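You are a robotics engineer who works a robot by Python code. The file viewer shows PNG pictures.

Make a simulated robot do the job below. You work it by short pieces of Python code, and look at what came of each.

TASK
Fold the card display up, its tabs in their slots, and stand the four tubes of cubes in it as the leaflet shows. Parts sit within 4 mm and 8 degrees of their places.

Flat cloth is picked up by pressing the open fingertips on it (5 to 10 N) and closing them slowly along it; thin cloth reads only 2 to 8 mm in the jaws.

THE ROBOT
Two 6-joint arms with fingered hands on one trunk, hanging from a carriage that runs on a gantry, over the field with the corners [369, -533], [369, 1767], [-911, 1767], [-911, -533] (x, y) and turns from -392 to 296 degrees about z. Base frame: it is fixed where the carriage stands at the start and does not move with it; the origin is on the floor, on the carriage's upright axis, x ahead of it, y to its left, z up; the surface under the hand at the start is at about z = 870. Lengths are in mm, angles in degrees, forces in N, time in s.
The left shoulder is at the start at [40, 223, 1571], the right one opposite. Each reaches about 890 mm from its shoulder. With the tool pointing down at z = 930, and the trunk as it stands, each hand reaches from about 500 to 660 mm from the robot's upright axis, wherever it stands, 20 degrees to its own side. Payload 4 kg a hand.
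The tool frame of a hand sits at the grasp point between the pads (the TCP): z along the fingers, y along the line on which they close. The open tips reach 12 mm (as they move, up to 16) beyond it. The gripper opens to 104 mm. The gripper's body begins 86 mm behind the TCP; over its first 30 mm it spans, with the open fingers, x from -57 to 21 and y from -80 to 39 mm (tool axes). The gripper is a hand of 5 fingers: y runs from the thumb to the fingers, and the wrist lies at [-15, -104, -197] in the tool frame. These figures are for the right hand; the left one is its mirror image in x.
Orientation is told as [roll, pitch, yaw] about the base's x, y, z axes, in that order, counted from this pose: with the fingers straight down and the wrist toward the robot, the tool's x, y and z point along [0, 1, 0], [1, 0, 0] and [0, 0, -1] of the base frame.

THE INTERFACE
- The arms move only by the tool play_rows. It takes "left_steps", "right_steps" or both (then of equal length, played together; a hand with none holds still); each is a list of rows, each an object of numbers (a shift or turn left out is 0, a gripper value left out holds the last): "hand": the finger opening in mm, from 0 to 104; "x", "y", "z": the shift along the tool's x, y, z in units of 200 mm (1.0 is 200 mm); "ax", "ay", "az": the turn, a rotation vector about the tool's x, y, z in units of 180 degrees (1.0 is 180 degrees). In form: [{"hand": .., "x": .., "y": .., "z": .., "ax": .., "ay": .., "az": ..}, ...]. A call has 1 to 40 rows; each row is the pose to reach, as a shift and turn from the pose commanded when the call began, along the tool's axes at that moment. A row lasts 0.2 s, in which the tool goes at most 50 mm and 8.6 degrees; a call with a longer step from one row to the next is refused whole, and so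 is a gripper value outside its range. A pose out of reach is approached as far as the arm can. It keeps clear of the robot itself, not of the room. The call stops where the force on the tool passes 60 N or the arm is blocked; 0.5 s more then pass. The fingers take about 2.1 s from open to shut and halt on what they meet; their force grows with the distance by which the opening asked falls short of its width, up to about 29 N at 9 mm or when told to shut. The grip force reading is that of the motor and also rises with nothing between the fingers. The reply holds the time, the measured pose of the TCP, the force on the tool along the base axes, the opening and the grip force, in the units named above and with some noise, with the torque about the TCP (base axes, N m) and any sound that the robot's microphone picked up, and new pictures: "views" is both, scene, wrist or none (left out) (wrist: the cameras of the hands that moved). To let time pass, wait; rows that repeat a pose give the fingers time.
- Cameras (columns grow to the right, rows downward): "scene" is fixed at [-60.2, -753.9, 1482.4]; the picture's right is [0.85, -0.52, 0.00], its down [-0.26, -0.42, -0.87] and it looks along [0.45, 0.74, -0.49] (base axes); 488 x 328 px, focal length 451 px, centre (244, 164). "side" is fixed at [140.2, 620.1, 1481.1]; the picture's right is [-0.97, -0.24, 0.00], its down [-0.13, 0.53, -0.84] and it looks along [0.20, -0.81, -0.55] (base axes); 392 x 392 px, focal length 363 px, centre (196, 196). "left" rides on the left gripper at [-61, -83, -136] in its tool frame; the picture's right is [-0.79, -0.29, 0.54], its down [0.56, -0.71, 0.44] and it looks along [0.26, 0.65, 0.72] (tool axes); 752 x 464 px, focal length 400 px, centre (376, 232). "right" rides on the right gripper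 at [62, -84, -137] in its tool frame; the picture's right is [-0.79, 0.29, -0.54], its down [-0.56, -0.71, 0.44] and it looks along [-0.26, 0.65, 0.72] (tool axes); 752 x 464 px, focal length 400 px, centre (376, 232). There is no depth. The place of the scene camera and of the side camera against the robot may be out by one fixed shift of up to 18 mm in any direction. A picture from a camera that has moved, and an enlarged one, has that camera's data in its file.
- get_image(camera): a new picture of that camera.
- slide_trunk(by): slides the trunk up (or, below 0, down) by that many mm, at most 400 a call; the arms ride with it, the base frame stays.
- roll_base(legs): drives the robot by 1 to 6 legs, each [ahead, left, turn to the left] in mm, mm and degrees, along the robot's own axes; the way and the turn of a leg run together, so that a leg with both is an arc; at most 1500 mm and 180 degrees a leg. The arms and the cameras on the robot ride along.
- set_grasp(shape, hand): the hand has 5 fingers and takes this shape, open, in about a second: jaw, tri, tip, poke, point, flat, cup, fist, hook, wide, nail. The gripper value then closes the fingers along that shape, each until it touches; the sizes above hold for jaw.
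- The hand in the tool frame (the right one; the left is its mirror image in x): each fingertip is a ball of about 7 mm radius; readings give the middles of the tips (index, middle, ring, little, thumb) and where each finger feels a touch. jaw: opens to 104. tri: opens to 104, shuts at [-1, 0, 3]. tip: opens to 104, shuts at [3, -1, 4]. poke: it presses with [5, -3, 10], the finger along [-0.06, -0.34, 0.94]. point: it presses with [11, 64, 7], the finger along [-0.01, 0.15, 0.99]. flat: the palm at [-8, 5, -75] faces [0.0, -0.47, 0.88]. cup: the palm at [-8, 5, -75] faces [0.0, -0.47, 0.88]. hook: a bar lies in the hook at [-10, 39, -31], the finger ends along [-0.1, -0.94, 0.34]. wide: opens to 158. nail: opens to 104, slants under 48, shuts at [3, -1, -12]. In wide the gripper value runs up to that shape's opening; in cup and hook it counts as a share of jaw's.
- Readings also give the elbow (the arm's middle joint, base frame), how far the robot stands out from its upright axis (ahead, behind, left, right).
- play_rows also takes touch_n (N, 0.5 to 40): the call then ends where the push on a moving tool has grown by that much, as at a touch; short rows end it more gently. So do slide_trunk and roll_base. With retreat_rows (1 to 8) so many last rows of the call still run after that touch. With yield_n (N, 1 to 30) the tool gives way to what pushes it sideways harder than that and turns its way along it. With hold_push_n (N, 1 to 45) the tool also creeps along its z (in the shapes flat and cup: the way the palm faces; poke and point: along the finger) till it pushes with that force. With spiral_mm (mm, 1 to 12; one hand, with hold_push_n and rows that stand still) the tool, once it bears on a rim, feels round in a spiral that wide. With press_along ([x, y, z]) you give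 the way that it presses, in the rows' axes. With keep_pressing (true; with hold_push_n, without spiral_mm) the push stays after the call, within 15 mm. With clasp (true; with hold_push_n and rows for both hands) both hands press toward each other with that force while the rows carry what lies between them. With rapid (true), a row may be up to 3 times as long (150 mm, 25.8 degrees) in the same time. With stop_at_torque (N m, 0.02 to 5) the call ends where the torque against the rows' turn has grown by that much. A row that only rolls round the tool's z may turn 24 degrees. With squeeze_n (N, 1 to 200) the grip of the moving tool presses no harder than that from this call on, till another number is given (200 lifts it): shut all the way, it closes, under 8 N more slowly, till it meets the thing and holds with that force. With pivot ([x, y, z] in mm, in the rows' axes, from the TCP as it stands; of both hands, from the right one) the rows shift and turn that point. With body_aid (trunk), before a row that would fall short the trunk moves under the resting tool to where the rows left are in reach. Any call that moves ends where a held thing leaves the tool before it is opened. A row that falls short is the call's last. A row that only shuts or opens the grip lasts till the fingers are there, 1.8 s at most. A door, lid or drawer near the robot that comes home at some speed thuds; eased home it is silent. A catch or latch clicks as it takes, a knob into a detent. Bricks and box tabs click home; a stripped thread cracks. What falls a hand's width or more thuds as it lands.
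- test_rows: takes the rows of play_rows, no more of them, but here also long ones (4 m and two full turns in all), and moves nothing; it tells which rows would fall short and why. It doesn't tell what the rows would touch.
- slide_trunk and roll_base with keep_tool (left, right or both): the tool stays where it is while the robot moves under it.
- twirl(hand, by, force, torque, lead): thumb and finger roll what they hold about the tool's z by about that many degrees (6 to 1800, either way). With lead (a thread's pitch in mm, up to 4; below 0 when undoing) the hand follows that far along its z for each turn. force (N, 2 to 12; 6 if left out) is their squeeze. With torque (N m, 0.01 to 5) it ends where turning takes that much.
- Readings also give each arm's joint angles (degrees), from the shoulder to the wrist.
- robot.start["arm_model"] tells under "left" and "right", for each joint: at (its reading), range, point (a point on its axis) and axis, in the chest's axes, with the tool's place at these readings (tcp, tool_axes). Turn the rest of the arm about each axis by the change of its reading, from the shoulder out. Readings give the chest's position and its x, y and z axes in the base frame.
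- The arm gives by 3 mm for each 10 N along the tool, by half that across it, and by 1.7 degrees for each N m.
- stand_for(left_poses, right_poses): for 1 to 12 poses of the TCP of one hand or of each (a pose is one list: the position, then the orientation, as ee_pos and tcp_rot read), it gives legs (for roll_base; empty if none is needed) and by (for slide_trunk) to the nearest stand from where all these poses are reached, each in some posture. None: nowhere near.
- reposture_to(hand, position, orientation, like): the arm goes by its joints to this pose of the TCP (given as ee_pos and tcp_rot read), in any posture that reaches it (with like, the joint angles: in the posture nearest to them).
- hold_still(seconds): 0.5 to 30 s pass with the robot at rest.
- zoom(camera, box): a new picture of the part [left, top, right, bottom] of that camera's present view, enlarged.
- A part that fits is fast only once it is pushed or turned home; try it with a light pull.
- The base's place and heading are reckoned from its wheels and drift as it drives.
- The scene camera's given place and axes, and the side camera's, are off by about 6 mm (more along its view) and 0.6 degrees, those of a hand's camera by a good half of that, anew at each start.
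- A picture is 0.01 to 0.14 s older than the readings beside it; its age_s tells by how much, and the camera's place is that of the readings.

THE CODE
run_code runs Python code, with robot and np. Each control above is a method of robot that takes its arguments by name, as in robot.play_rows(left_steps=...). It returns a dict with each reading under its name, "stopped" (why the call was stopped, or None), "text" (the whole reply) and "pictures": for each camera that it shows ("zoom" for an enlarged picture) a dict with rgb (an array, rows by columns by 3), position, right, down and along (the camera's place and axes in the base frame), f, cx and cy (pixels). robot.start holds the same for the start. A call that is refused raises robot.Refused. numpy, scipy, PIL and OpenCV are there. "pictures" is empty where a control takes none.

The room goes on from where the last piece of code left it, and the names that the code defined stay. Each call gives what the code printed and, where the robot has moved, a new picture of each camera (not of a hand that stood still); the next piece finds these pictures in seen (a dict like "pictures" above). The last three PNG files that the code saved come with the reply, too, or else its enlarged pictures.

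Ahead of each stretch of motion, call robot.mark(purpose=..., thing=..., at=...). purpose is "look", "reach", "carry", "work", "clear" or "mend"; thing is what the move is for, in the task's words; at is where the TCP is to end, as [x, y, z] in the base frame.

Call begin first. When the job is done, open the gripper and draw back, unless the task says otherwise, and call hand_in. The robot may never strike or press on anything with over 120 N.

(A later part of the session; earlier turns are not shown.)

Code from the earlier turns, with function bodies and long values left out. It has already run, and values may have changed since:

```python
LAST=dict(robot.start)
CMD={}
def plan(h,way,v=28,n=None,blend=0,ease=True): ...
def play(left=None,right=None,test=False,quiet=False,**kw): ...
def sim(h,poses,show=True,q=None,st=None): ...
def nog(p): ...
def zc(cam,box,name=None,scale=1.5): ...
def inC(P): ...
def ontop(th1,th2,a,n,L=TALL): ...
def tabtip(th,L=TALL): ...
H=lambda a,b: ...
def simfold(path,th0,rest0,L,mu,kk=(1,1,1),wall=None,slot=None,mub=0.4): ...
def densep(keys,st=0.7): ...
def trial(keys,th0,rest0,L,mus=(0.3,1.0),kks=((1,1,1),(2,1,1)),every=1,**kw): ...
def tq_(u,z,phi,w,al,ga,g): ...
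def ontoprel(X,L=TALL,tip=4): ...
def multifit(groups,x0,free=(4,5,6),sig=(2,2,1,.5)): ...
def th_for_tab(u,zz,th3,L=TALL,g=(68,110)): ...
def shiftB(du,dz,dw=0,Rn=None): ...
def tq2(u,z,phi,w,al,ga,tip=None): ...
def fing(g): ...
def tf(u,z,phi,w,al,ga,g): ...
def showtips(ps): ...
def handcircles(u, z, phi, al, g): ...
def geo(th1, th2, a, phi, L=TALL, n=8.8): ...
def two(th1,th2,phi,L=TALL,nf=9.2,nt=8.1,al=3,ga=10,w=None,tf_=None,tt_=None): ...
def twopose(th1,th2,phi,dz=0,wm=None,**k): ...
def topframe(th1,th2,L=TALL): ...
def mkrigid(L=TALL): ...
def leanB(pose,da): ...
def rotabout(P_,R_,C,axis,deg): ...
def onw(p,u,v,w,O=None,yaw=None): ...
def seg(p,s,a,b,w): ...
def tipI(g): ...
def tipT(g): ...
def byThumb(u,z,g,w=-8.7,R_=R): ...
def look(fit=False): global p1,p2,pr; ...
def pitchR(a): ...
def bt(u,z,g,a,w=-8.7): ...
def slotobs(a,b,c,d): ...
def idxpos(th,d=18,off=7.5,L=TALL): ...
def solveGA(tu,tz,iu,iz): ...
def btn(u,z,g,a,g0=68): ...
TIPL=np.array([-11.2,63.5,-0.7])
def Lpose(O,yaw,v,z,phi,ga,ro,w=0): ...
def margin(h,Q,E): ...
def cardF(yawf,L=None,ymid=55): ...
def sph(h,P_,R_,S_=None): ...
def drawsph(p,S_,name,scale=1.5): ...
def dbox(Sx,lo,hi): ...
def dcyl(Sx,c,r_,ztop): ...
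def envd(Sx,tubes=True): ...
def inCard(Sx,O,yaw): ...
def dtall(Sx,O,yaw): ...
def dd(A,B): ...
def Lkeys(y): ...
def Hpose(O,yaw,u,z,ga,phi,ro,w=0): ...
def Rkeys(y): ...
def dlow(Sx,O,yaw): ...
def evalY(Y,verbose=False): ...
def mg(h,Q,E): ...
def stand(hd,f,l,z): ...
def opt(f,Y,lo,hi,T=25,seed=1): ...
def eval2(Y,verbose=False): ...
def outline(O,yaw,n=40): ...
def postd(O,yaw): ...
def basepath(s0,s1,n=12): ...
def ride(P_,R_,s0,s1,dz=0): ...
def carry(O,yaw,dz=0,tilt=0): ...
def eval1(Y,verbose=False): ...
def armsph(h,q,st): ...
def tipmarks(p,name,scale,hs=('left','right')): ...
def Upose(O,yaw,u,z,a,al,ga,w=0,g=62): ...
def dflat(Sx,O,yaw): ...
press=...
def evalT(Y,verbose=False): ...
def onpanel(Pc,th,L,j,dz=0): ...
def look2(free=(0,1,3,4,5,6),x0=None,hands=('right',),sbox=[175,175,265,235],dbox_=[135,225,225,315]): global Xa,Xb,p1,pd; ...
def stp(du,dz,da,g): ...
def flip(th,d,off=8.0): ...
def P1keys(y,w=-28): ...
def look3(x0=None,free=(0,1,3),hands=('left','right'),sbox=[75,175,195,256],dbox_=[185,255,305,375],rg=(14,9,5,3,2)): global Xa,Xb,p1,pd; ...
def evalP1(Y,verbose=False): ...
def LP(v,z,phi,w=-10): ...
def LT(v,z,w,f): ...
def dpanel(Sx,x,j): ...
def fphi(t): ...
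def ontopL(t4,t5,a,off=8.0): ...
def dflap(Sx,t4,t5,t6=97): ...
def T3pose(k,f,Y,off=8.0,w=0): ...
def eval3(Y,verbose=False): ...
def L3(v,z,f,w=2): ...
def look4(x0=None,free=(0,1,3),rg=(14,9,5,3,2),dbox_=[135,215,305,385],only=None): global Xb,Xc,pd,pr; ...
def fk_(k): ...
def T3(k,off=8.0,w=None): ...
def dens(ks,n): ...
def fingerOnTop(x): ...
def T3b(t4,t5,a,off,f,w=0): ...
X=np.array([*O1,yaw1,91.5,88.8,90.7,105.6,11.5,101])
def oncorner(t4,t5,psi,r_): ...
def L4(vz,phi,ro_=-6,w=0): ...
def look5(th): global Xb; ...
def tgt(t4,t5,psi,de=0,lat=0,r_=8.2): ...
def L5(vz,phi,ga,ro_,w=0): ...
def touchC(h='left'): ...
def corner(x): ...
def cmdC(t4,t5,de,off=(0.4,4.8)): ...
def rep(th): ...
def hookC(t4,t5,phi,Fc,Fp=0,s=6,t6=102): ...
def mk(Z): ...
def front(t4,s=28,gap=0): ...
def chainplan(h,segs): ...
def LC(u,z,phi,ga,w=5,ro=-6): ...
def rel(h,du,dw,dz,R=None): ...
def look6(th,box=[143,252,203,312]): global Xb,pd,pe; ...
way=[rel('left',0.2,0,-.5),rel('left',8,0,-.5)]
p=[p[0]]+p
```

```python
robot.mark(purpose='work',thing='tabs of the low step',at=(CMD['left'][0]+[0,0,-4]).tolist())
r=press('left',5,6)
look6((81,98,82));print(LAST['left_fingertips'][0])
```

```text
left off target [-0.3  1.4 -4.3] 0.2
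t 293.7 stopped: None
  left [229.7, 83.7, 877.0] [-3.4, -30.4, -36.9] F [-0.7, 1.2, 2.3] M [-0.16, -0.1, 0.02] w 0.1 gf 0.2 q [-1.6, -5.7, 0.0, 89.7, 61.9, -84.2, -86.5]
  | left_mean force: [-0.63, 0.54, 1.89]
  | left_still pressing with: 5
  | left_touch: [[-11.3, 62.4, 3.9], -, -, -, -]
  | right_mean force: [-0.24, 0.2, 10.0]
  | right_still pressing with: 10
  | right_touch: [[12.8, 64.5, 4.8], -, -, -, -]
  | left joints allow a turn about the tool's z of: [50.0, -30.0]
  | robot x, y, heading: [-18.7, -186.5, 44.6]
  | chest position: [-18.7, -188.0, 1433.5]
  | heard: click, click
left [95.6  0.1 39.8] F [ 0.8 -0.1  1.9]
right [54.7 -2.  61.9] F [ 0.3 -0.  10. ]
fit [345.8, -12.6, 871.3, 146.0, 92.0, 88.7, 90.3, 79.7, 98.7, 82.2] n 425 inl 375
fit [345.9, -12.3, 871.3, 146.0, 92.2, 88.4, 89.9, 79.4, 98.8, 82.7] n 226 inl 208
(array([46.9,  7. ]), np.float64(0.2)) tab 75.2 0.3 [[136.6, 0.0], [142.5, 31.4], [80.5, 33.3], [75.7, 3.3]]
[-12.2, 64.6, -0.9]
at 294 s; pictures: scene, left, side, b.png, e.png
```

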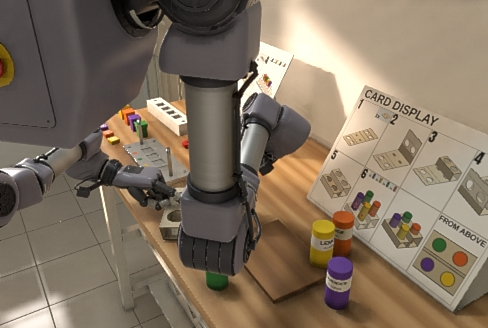

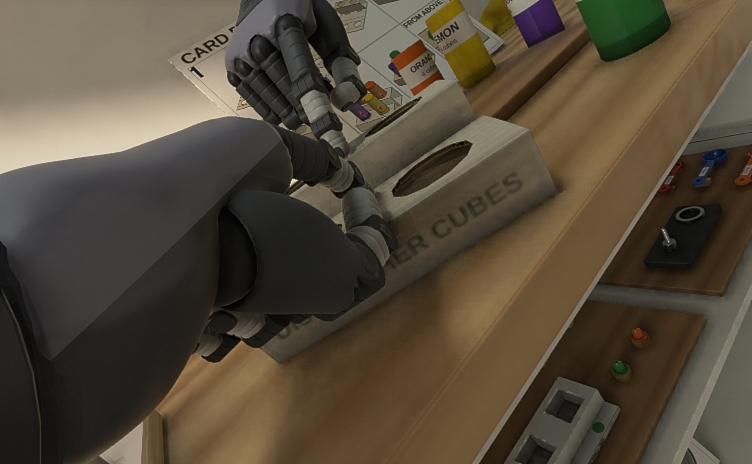

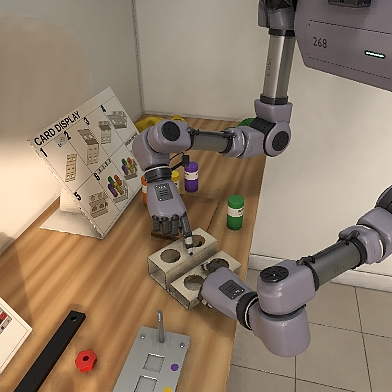

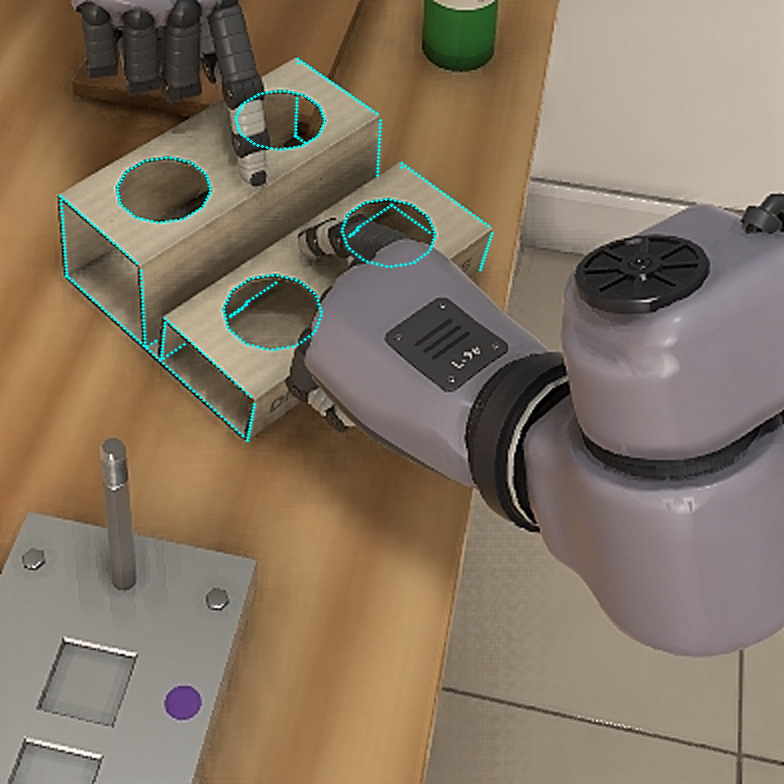

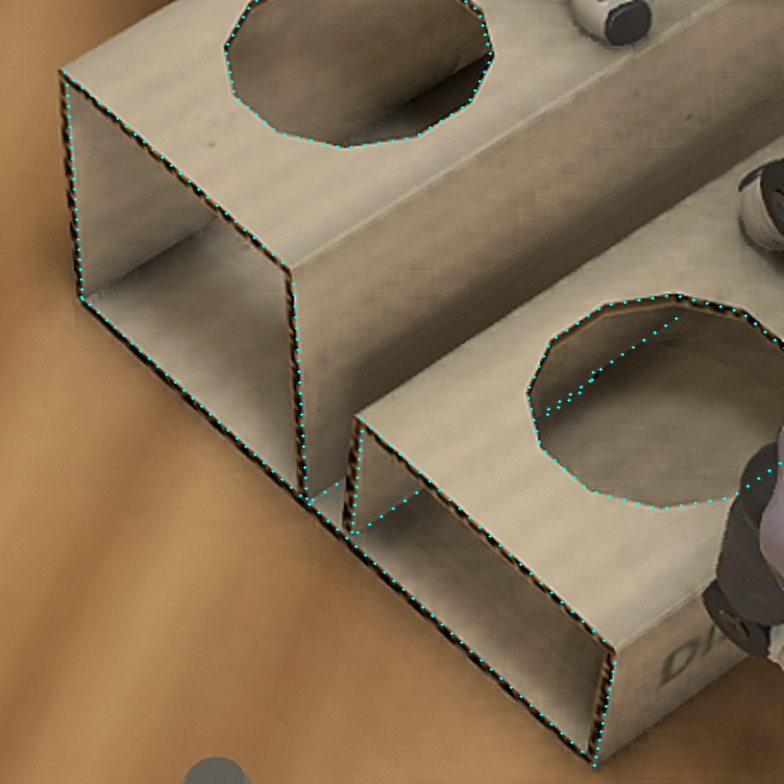

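```python
p0=(*CMD['left'],None)
p=[p0]*3+nog(plan('left',[rel('left',-6.5,0,0)],n=6,ease=False))
robot.mark(purpose='work',thing='tabs of the low step',at=p[-1][0].tolist())
r=play(left=p+[p[-1]]*2,hold_push_n=13,press_along=(CMD['left'][1].T@np.array([0,0,-1.])).tolist(),keep_pressing=True)
look6((87,93,88));print(LAST['left_fingertips'][0])
```

```text
left off target [-2.7  1.9 -2.2] 1.2
t 296.4 stopped: None
  left [232.4, 82.0, 874.8] [-3.5, -31.6, -37.1] F [-7.5, 3.5, 15.6] M [-0.64, -0.5, -0.21] w 96.0 gf 0.1 q [-0.9, -5.6, 0.0, 88.0, 63.3, -84.1, -87.5]
  | left_mean force: [-8.4, 4.22, 14.96]
  | left_still pressing with: 13
  | left_touch: [[-11.0, 60.3, 3.6], -, -, -, [-16.8, 21.2, -19.7]]
  | right_mean force: [0.89, -1.1, 9.4]
  | right_still pressing with: 10
  | right_touch: [[13.6, 65.2, 4.5], -, -, -, -]
  | left joints allow a turn about the tool's z of: [50.0, -30.0]
  | robot x, y, heading: [-18.7, -186.5, 44.6]
  | chest position: [-19.7, -187.4, 1434.3]
left [93.9  0.1 36.2] F [ 9.3  1.2 15. ]
right [54.9 -1.9 61.7] F [-1.4  0.4  9.4]
fit [345.9, -12.7, 871.3, 146.0, 92.1, 88.5, 90.3, 80.8, 98.9, 82.6] n 429 inl 377
fit [345.9, -12.3, 871.3, 146.0, 92.1, 88.5, 89.9, 80.8, 98.7, 82.8] n 226 inl 204
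(array([47.6,  4.3]), np.float64(0.3)) tab 75.2 -1.1 [[136.6, 0.0], [141.7, 31.5], [79.7, 32.0], [75.6, 1.9]]
[-12.1, 62.6, 0.9]
at 296 s; pictures: scene, right, left, side, b.png, e.png
```

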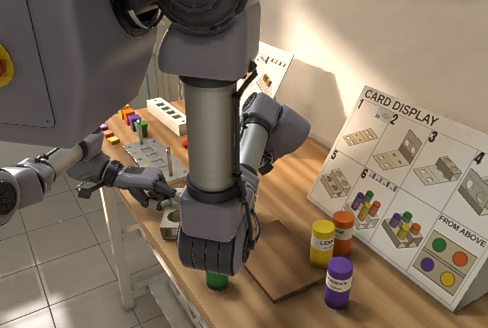

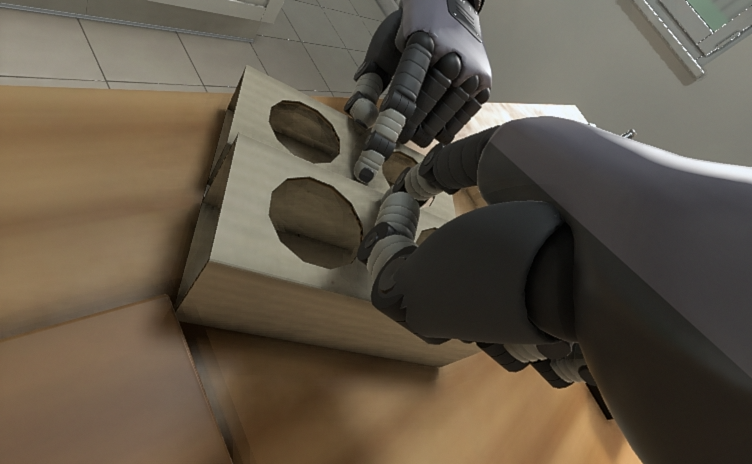

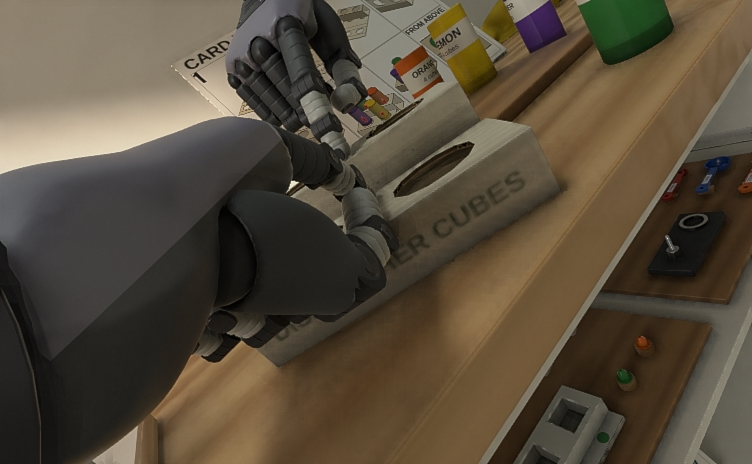

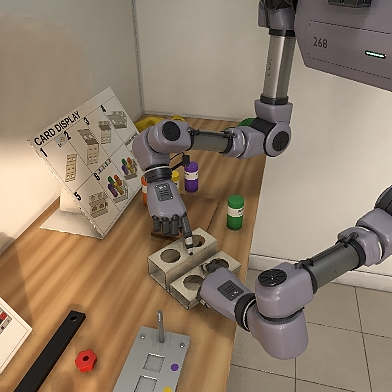

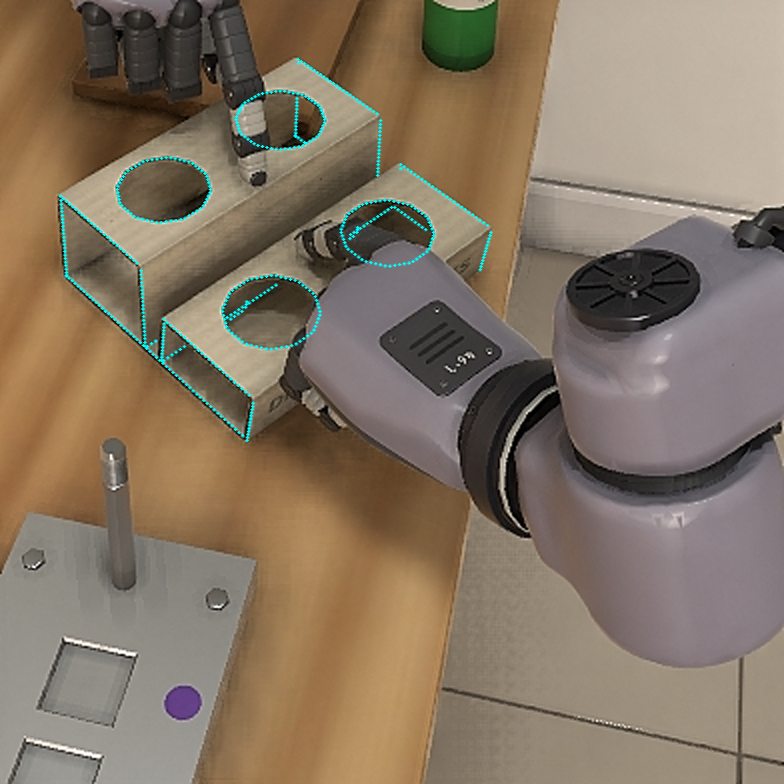

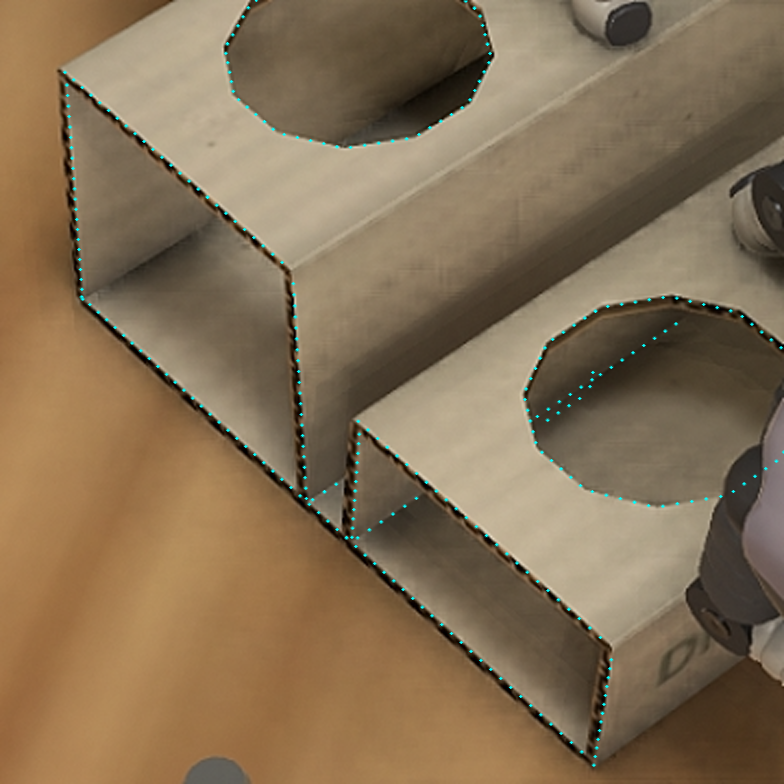

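```python
robot.mark(purpose='work',thing='card display',at=CMD['right'][0].tolist())
r=press('right',18,3)
p=nog(plan('left',[rel('left',-4,0,0)],n=5,ease=False))
robot.mark(purpose='work',thing='low step of the card display',at=p[-1][0].tolist())
r=play(left=p+[p[-1]]*2,hold_push_n=13,press_along=(CMD['left'][1].T@np.array([0,0,-1.])).tolist(),keep_pressing=True)
look6((85,95,86));print(LAST['left_fingertips'][0])
```

```text
right off target [-0.7  1.6 -1.2] 1.0
t 297.5 stopped: None
  right [346.0, -24.0, 926.1] [-0.6, -4.9, 125.6] F [2.5, -3.5, 15.9] M [0.71, 0.81, 0.04] w 0.3 gf 0.1 q [-2.7, -1.6, 0.0, 110.4, 39.9, -97.2, -72.3]
  | left_mean force: [-7.76, 4.22, 14.35]
  | left_still pressing with: 13
  | left_touch: [[-11.2, 59.6, 4.1], -, -, -, [-16.8, 20.1, -18.8]]
  | right_mean force: [2.24, -3.53, 14.87]
  | right_still pressing with: 18
  | right_touch: [[13.6, 66.0, 4.0], -, -, -, -]
  | right joints allow a turn about the tool's z of: [30.0, -30.0]
  | robot x, y, heading: [-18.8, -186.5, 44.6]
  | chest position: [-19.4, -187.7, 1434.3]
left off target [-0.3  0.5  1.4] 0.3
t 299.4 stopped: None
  left [235.4, 80.3, 876.2] [-3.5, -31.3, -37.2] F [-10.2, 6.3, 13.3] M [-0.52, -0.46, -0.25] w 96.0 gf 0.1 q [-0.8, -6.3, 0.0, 88.2, 62.3, -84.3, -87.2]
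  | left_mean force: [-9.8, 6.47, 12.65]
  | left_still pressing with: 13
  | left_touch: [[-10.7, 59.1, 3.7], -, -, -, [-16.3, 17.7, -21.3]]
  | right_mean force: [2.58, -5.08, 18.38]
  | right_still pressing with: 18
  | right_touch: [[13.3, 65.6, 5.4], -, -, -, -]
  | left joints allow a turn about the tool's z of: [40.0, -30.0]
  | robot x, y, heading: [-18.8, -186.5, 44.6]
  | chest position: [-19.6, -187.5, 1434.3]
left [92.7 -0.8 37.8] F [11.7  0.1 12.6]
right [56.9 -4.2 59.7] F [-5.   2.8 18.4]
fit [345.9, -12.7, 871.3, 146.0, 92.0, 88.6, 90.3, 81.0, 98.7, 82.3] n 406 inl 363
fit [345.9, -12.3, 871.3, 146.0, 92.0, 88.7, 89.8, 81.1, 98.5, 82.7] n 226 inl 205
(array([48.7,  5.9]), np.float64(-0.6)) tab 75.1 -1.1 [[136.6, 0.0], [141.6, 31.5], [79.6, 32.0], [75.5, 1.8]]
[-11.6, 60.8, -0.8]
at 299 s; pictures: scene, right, left, side, b.png, e.png
```

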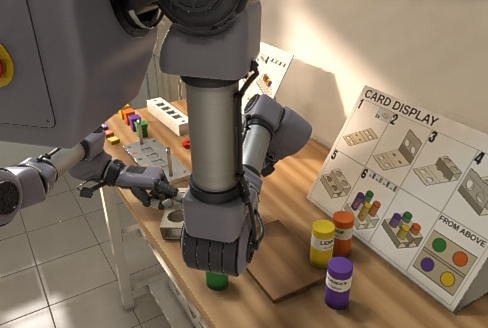

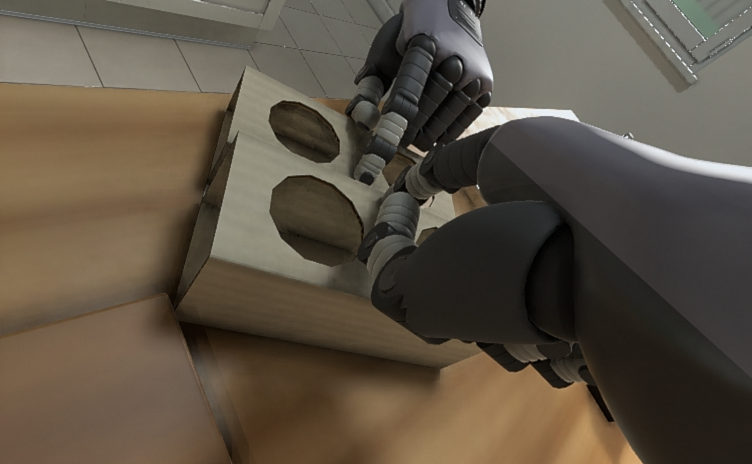

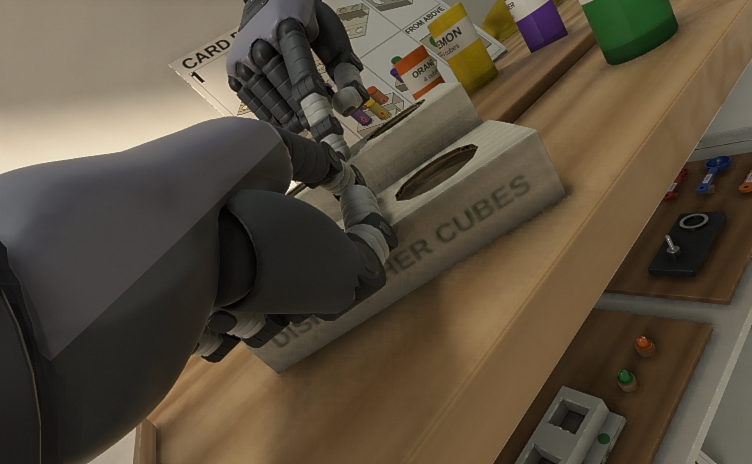

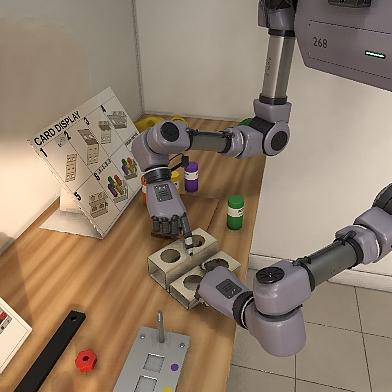

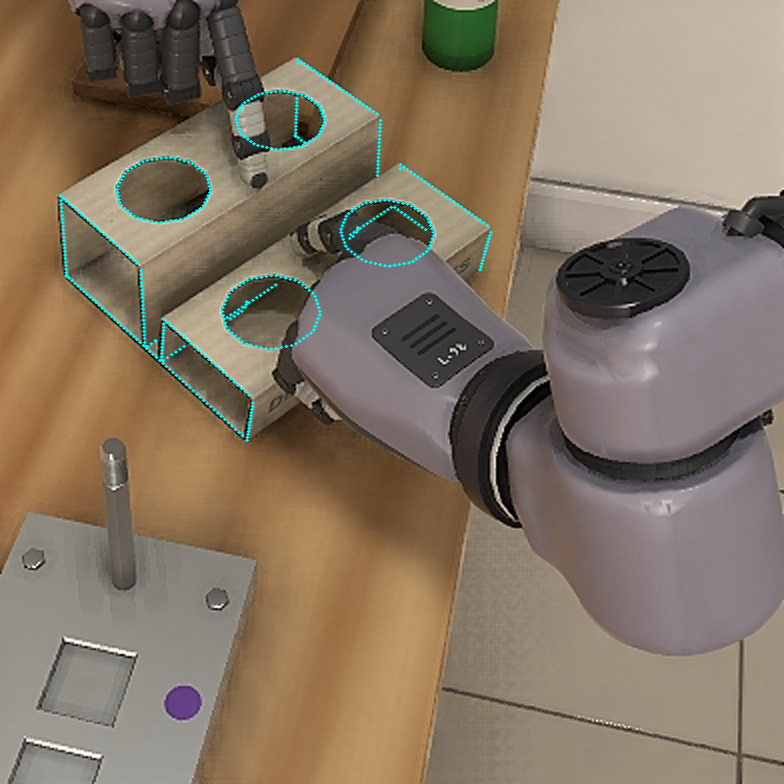

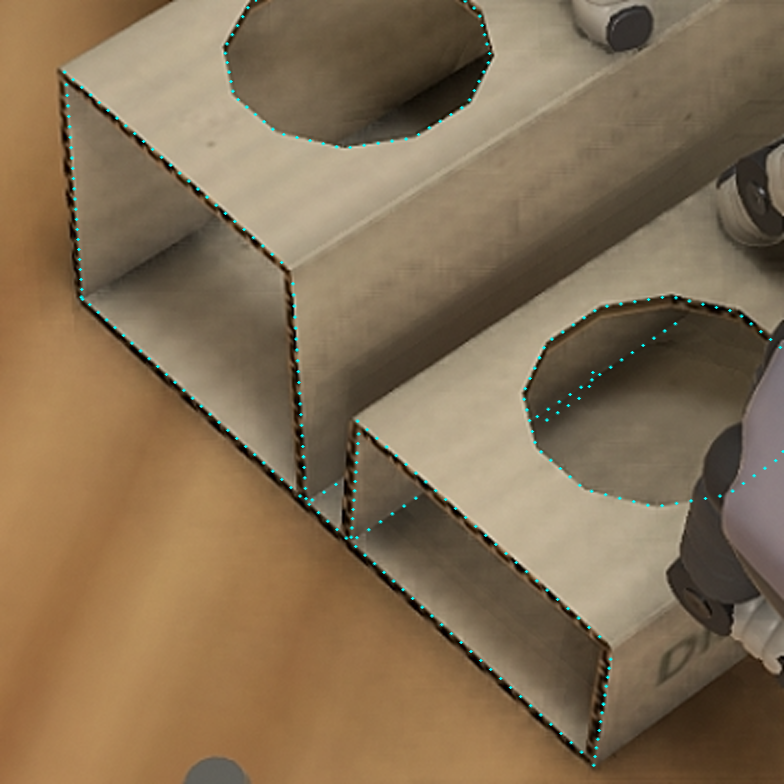

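```python
AOFF=np.array([0,0.])
print(inC(CMD['left'][0]+CMD['left'][1]@TIPL))
way=[LC(98,54,60,-10,0),LC(125,61,58,-8,0),LC(157,55,56,-5,0),LC(164,38,55,-3,0)]
p=nog(plan('left',way,v=11,blend=6));print(len(p));Q=sim('left',p,show=False);print(Q.min(0).round(),Q.max(0).round())
robot.mark(purpose='reach',thing='low step of the card display',at=p[-1][0].tolist())
LAST.pop('left_touch',None)
r=play(left=p+[p[-1]]*2)
look6((81,98.5,83));print(LAST['left_fingertips'][0])
```

```text
[90.3 -1.  39.1]
11
[ -8.  -6.  89.  61. -86. -88.   0.   0.] [ -1.   6.  96.  79. -77. -83.   0.   3.]
left off target [ 2.9 -4.1 -3.9] 1.2
t 302.5 stopped: None
  left [173.5, 110.4, 867.9] [-3.9, -33.6, -29.8] F [0.7, 0.4, 0.3] M [-0.01, 0.0, 0.05] w 96.0 gf 0.1 q [-8.0, 4.8, 0.0, 93.1, 75.9, -76.7, -87.0]
  | left_mean force: [0.09, -0.02, -0.32]
  | right_mean force: [0.28, -1.73, 18.25]
  | right_still pressing with: 18
  | right_touch: [[13.8, 66.8, 4.0], -, -, -, -]
  | left joints allow a turn about the tool's z of: [70.0, -60.0]
  | robot x, y, heading: [-18.8, -186.5, 44.6]
  | chest position: [-17.3, -188.0, 1433.8]
left [159.9   2.3  31.8] F [-0.1 -0.  -0.3]
right [57.  -3.1 60.3] F [-1.2  1.3 18.2]
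fit [345.9, -12.6, 871.3, 146.0, 92.0, 88.6, 90.3, 80.8, 98.8, 81.7] n 453 inl 425
fit [345.9, -12.3, 871.3, 146.0, 92.0, 88.7, 89.8, 81.0, 98.5, 82.9] n 230 inl 210
(array([-18.6,   0.5]), np.float64(2.5)) tab 75.2 -1.0 [[136.6, 0.0], [141.6, 31.5], [79.6, 32.1], [75.6, 2.0]]
[-11.6, 61.7, -0.5]
at 302 s; pictures: scene, left, side, b.png, e.png
```

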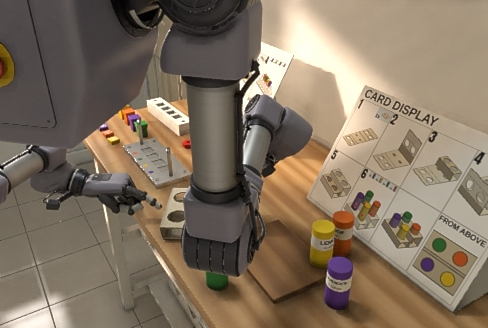

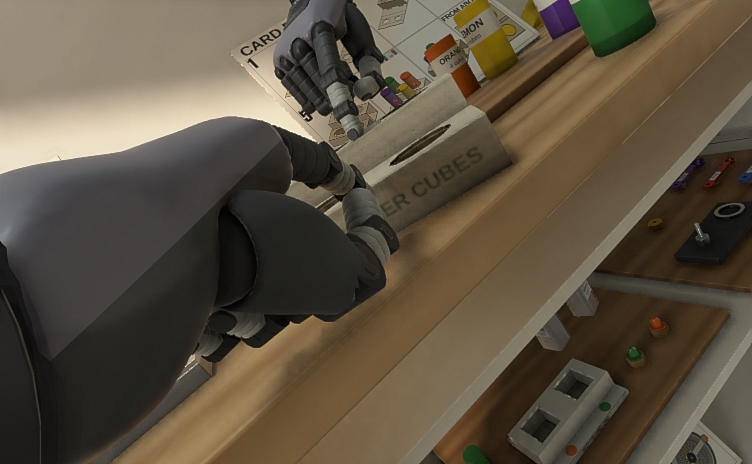

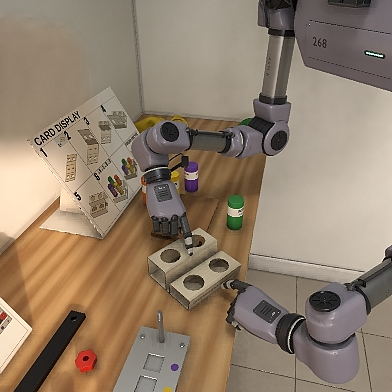

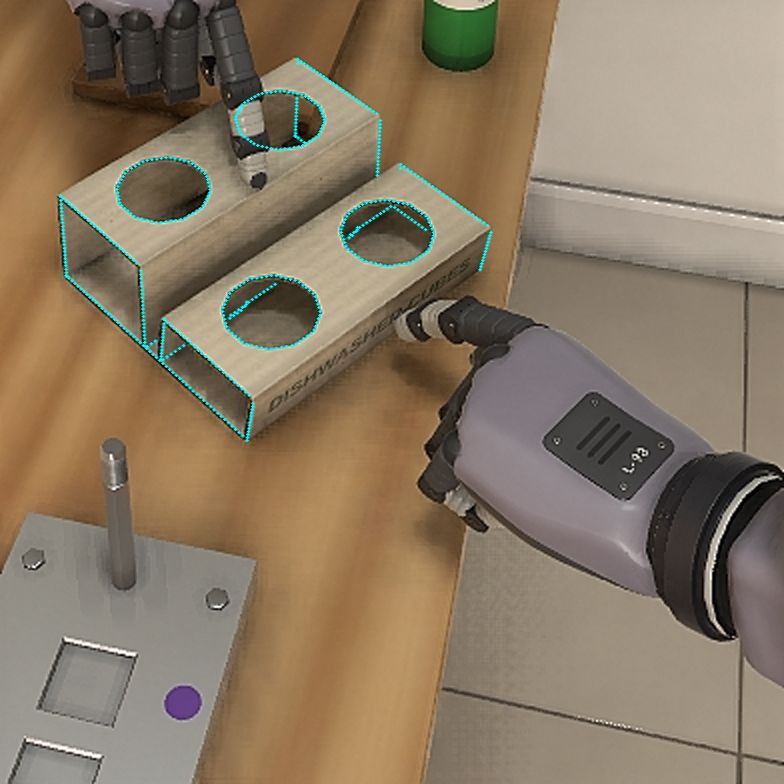

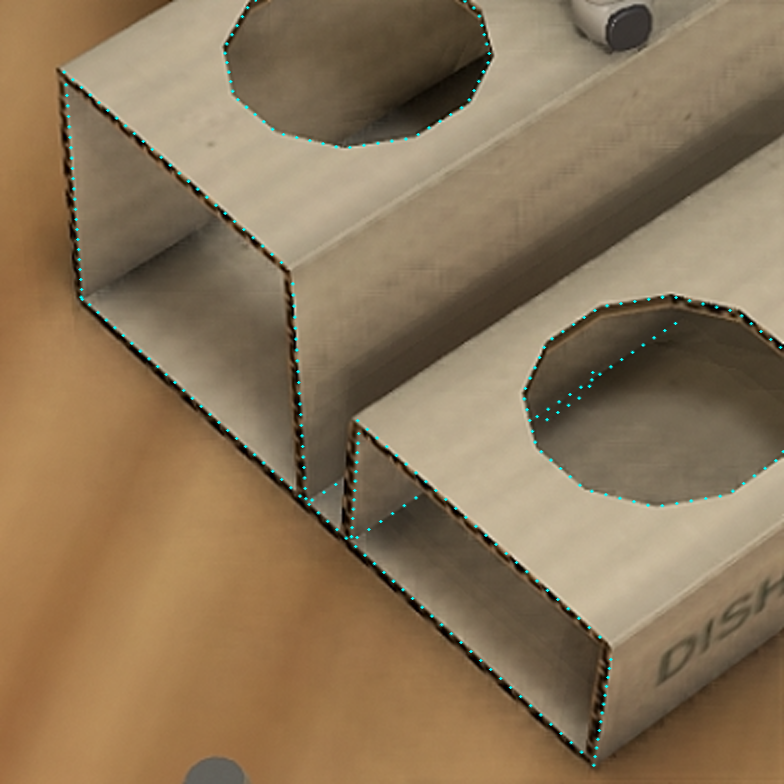

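```python
print(inC(CMD['left'][0]+CMD['left'][1]@TIPL))
p=nog(chainplan('left',[([LC(150.5,30,55,-3,0)],dict(n=3,ease=False)),([LC(142,27.5,55,-3,0)],dict(n=8,ease=False))]))
robot.mark(purpose='work',thing='low step of the card display',at=p[-1][0].tolist())
LAST.pop('left_touch',None)
r=play(left=p+[p[-1]]*2,touch_n=13)
look6((85,95,86));print(LAST['left_fingertips'][0]);touchC()
```

```text
[158.5   1.8  33. ]
left off target [-3.5  3.3  1.7] 0.5
t 305.6 stopped: None
  left [185.3, 105.5, 863.0] [-4.0, -35.3, -29.7] F [-8.2, 6.4, 1.8] M [-0.26, -0.33, -0.02] w 96.0 gf 0.1 q [-6.5, 3.3, 0.0, 89.6, 76.9, -76.4, -89.6]
  | left_mean force: [-8.66, 5.81, 2.23]
  | left_touch: [[-8.7, 65.8, 6.8], -, -, -, -]
  | right_mean force: [0.88, -2.02, 19.06]
  | right_still pressing with: 18
  | right_touch: [[13.6, 64.9, 6.0], -, -, -, -]
  | left joints allow a turn about the tool's z of: [70.0, -60.0]
  | robot x, y, heading: [-18.8, -186.5, 44.6]
  | chest position: [-19.3, -187.2, 1433.4]
left [149.4  -0.6  25.9] F [10.4  0.   2.2]
right [56.3 -2.7 60.4] F [-1.9  1.2 19.1]
fit [345.9, -12.6, 871.3, 146.0, 91.8, 88.9, 90.3, 80.9, 98.7, 81.7] n 451 inl 413
fit [346.1, -12.4, 871.3, 146.0, 92.0, 88.7, 89.8, 81.0, 98.5, 82.9] n 228 inl 213
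(array([-8.2, -5.5]), np.float64(-0.3)) tab 75.2 -1.0 [[136.6, 0.0], [141.6, 31.5], [79.6, 32.1], [75.6, 2.0]]
[-11.1, 59.5, 1.0]
touch [-8.7, 65.8, 6.8] tip [-11.1, 59.5, 1.0]
 in card [141.   -3.2  24.7]
at 306 s; pictures: scene, right, left, side, b.png, e.png
```

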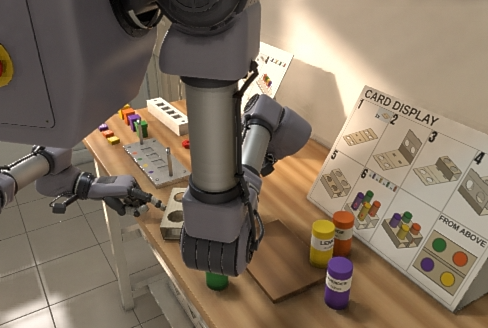

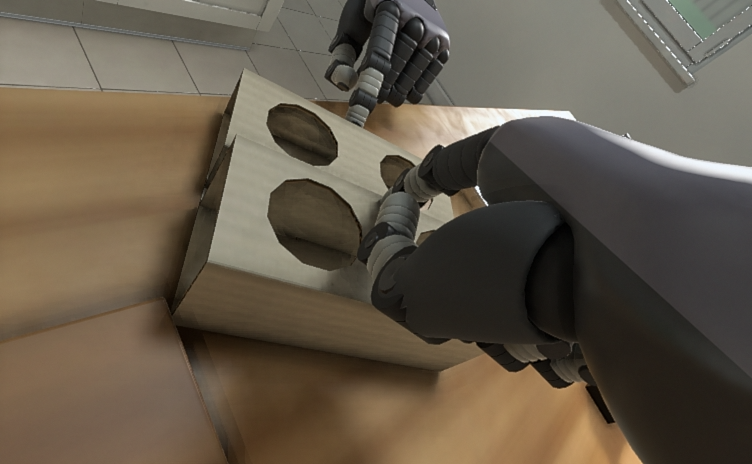

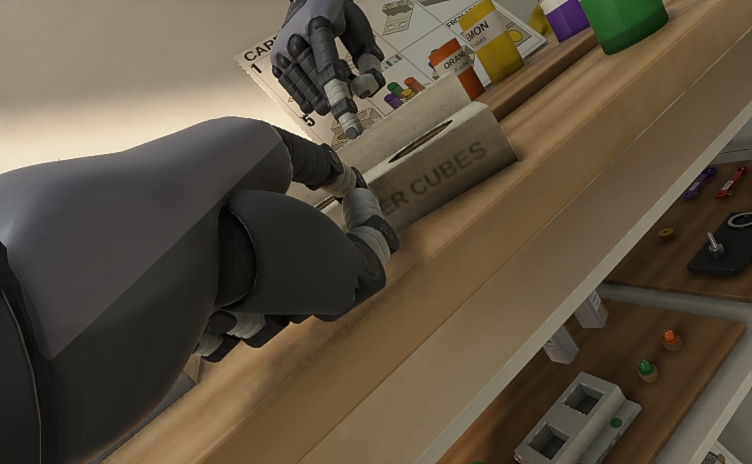

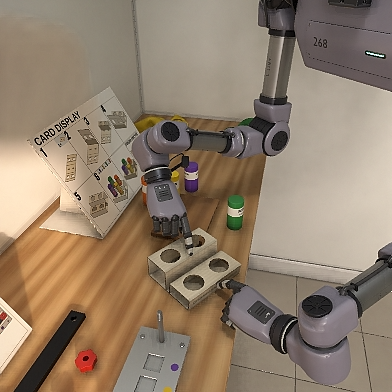

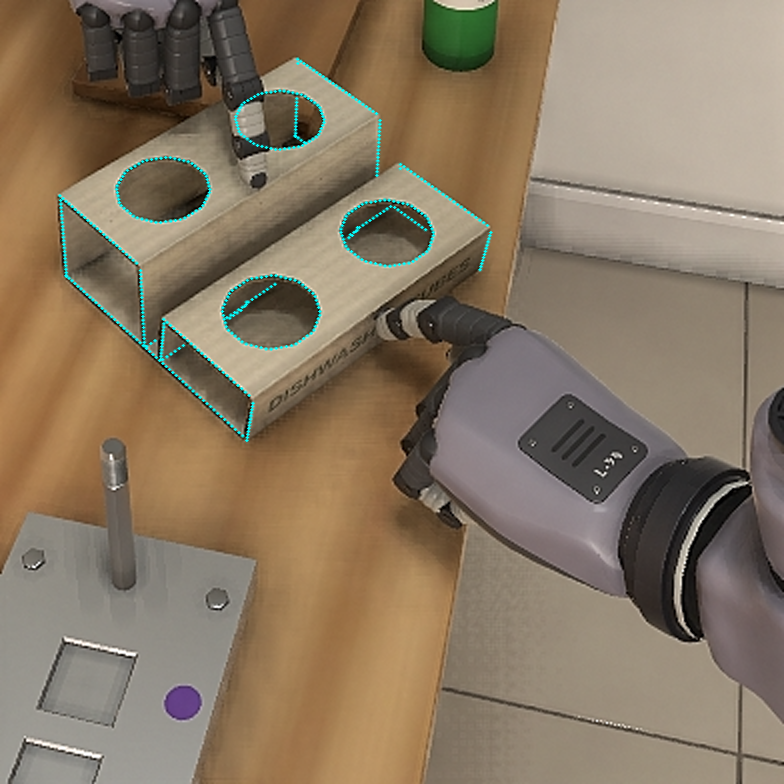

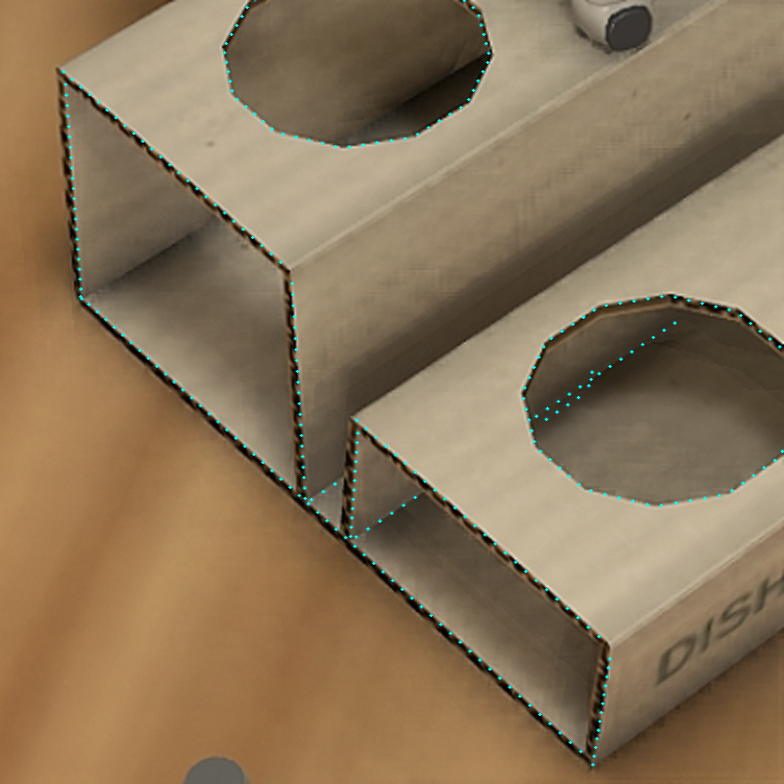

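```python
O1=np.array([346.0,-12.4,871.3]);X[:2]=O1[:2]
segs=[([LC(153,32,55,-3,0),LC(149,44,55,-3,0),LC(135,45,55,-3,0),LC(134,40,55,-3,0)],dict(v=8,blend=4)),([LC(134,33.5,55,-3,0)],dict(n=3,ease=False)),([LC(140,33.5,55,-3,0)],dict(n=5,ease=False))]
p=nog(chainplan('left',segs));print(len(p))
robot.mark(purpose='mend',thing='tabs of the low step',at=p[-1][0].tolist())
LAST.pop('left_touch',None)
r=play(left=p+[p[-1]]*2)
look6((79,98,83));print(LAST['left_fingertips'][0]);touchC() if LAST.get('left_touch') else None
```

```text
16
left off target [ 2.2 -0.1  4.1] 0.6
t 309.7 stopped: None
  left [193.1, 100.8, 871.4] [-3.9, -35.3, -29.8] F [2.6, -2.2, 6.2] M [-0.11, -0.17, -0.01] w 0.1 gf 0.1 q [-6.7, 2.3, 0.0, 91.3, 75.4, -76.7, -88.1]
  | left_mean force: [1.41, -1.62, 5.0]
  | left_touch: [[-11.2, 62.0, 3.0], -, -, -, -]
  | right_mean force: [-0.62, -1.98, 18.34]
  | right_still pressing with: 18
  | right_touch: [[13.1, 64.8, 5.0], -, -, -, -]
  | left joints allow a turn about the tool's z of: [70.0, -50.0]
  | robot x, y, heading: [-18.7, -186.5, 44.6]
  | chest position: [-18.8, -188.8, 1433.6]
left [137.6   0.5  39.1] F [-2.1  0.6  5. ]
right [54.8 -3.  60.8] F [-0.6  2.  18.3]
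fit [346.1, -12.7, 871.3, 145.9, 92.0, 88.6, 90.3, 79.8, 98.7, 82.4] n 448 inl 418
fit [346.2, -12.5, 871.3, 145.9, 92.1, 88.6, 89.8, 79.7, 98.8, 82.8] n 228 inl 210
(array([4.7, 7.6]), np.float64(0.7)) tab 75.3 0.0 [[136.6, 0.0], [142.3, 31.4], [80.3, 33.0], [75.7, 3.0]]
[-12.8, 64.7, -1.1]
touch [-11.2, 62.0, 3.0] tip [-12.8, 64.7, -1.1]
 in card [137.5  -0.8  34.1]
at 310 s; pictures: scene, right, left, side, b.png, e.png
```

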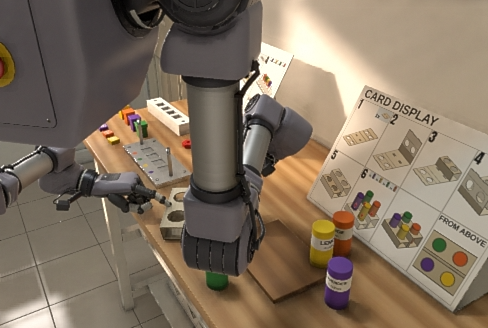

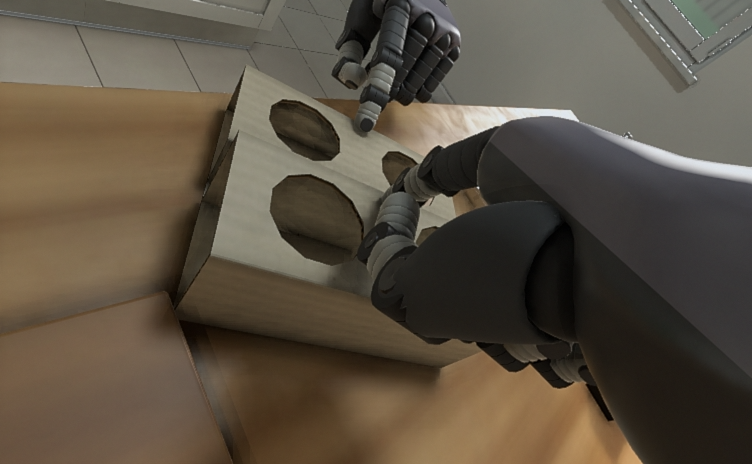

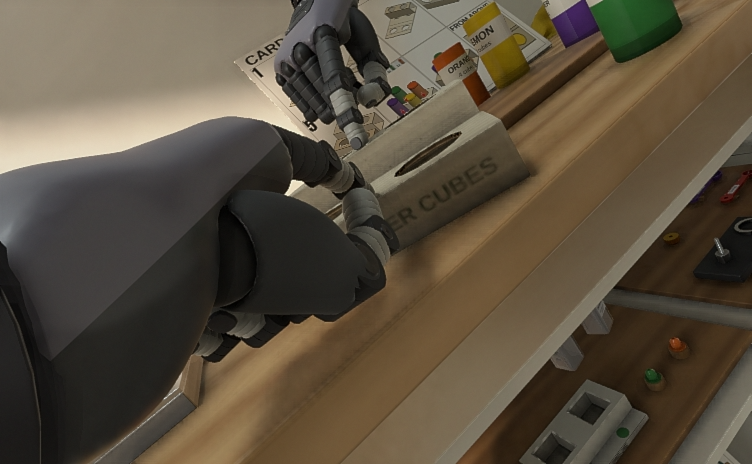

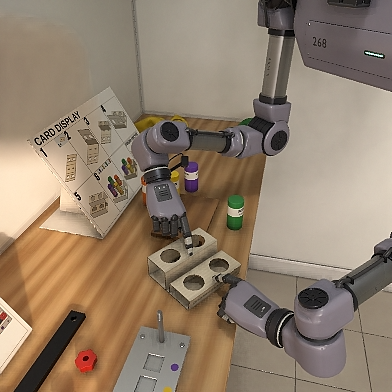

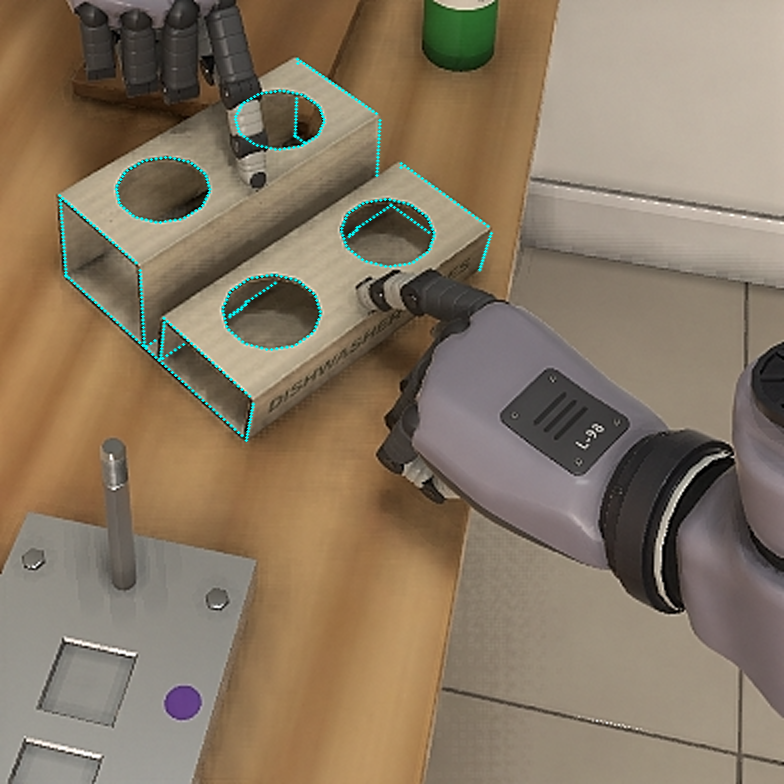

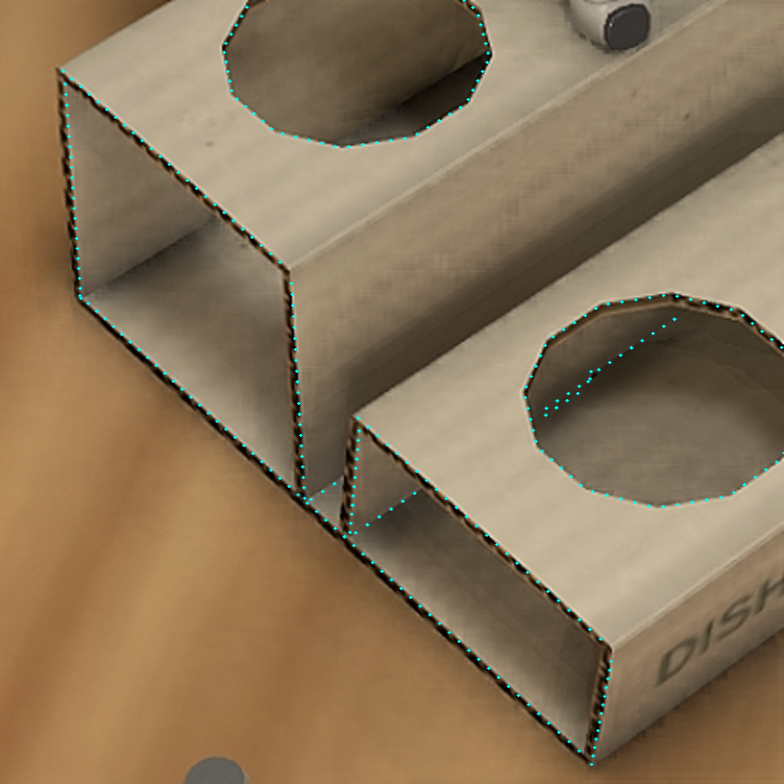

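```python
segs=[([LC(144.5,33.5,55,-3,0)],dict(n=4,ease=False)),([LC(147,43,55,-3,0),LC(160,42,55,-3,0),LC(161,30,55,-3,0)],dict(v=8,blend=4))]
p=nog(chainplan('left',segs));print(len(p))
robot.mark(purpose='mend',thing='tabs of the low step',at=p[-1][0].tolist())
LAST.pop('left_touch',None)
r=play(left=p+[p[-1]]*2)
pd=zc('side',[135,215,305,385],'b.png',2)
```

```text
11
left off target [0.5 0.5 0.4] 0.3
t 312.8 stopped: None
  left [174.0, 113.2, 864.2] [-3.9, -34.8, -29.7] F [0.0, 0.4, 0.1] M [0.01, 0.02, -0.03] w 95.9 gf 0.2 q [-7.1, 5.5, 0.0, 90.4, 78.4, -76.4, -89.2]
  | left_mean force: [0.11, -0.32, 0.26]
  | right_mean force: [-0.77, -0.87, 18.16]
  | right_still pressing with: 18
  | right_touch: [[13.9, 66.4, 5.3], -, -, -, -]
  | left joints allow a turn about the tool's z of: [70.0, -60.0]
  | robot x, y, heading: [-18.7, -186.5, 44.6]
  | chest position: [-19.2, -188.5, 1433.6]
at 313 s; pictures: scene, right, left, side, b.png
```

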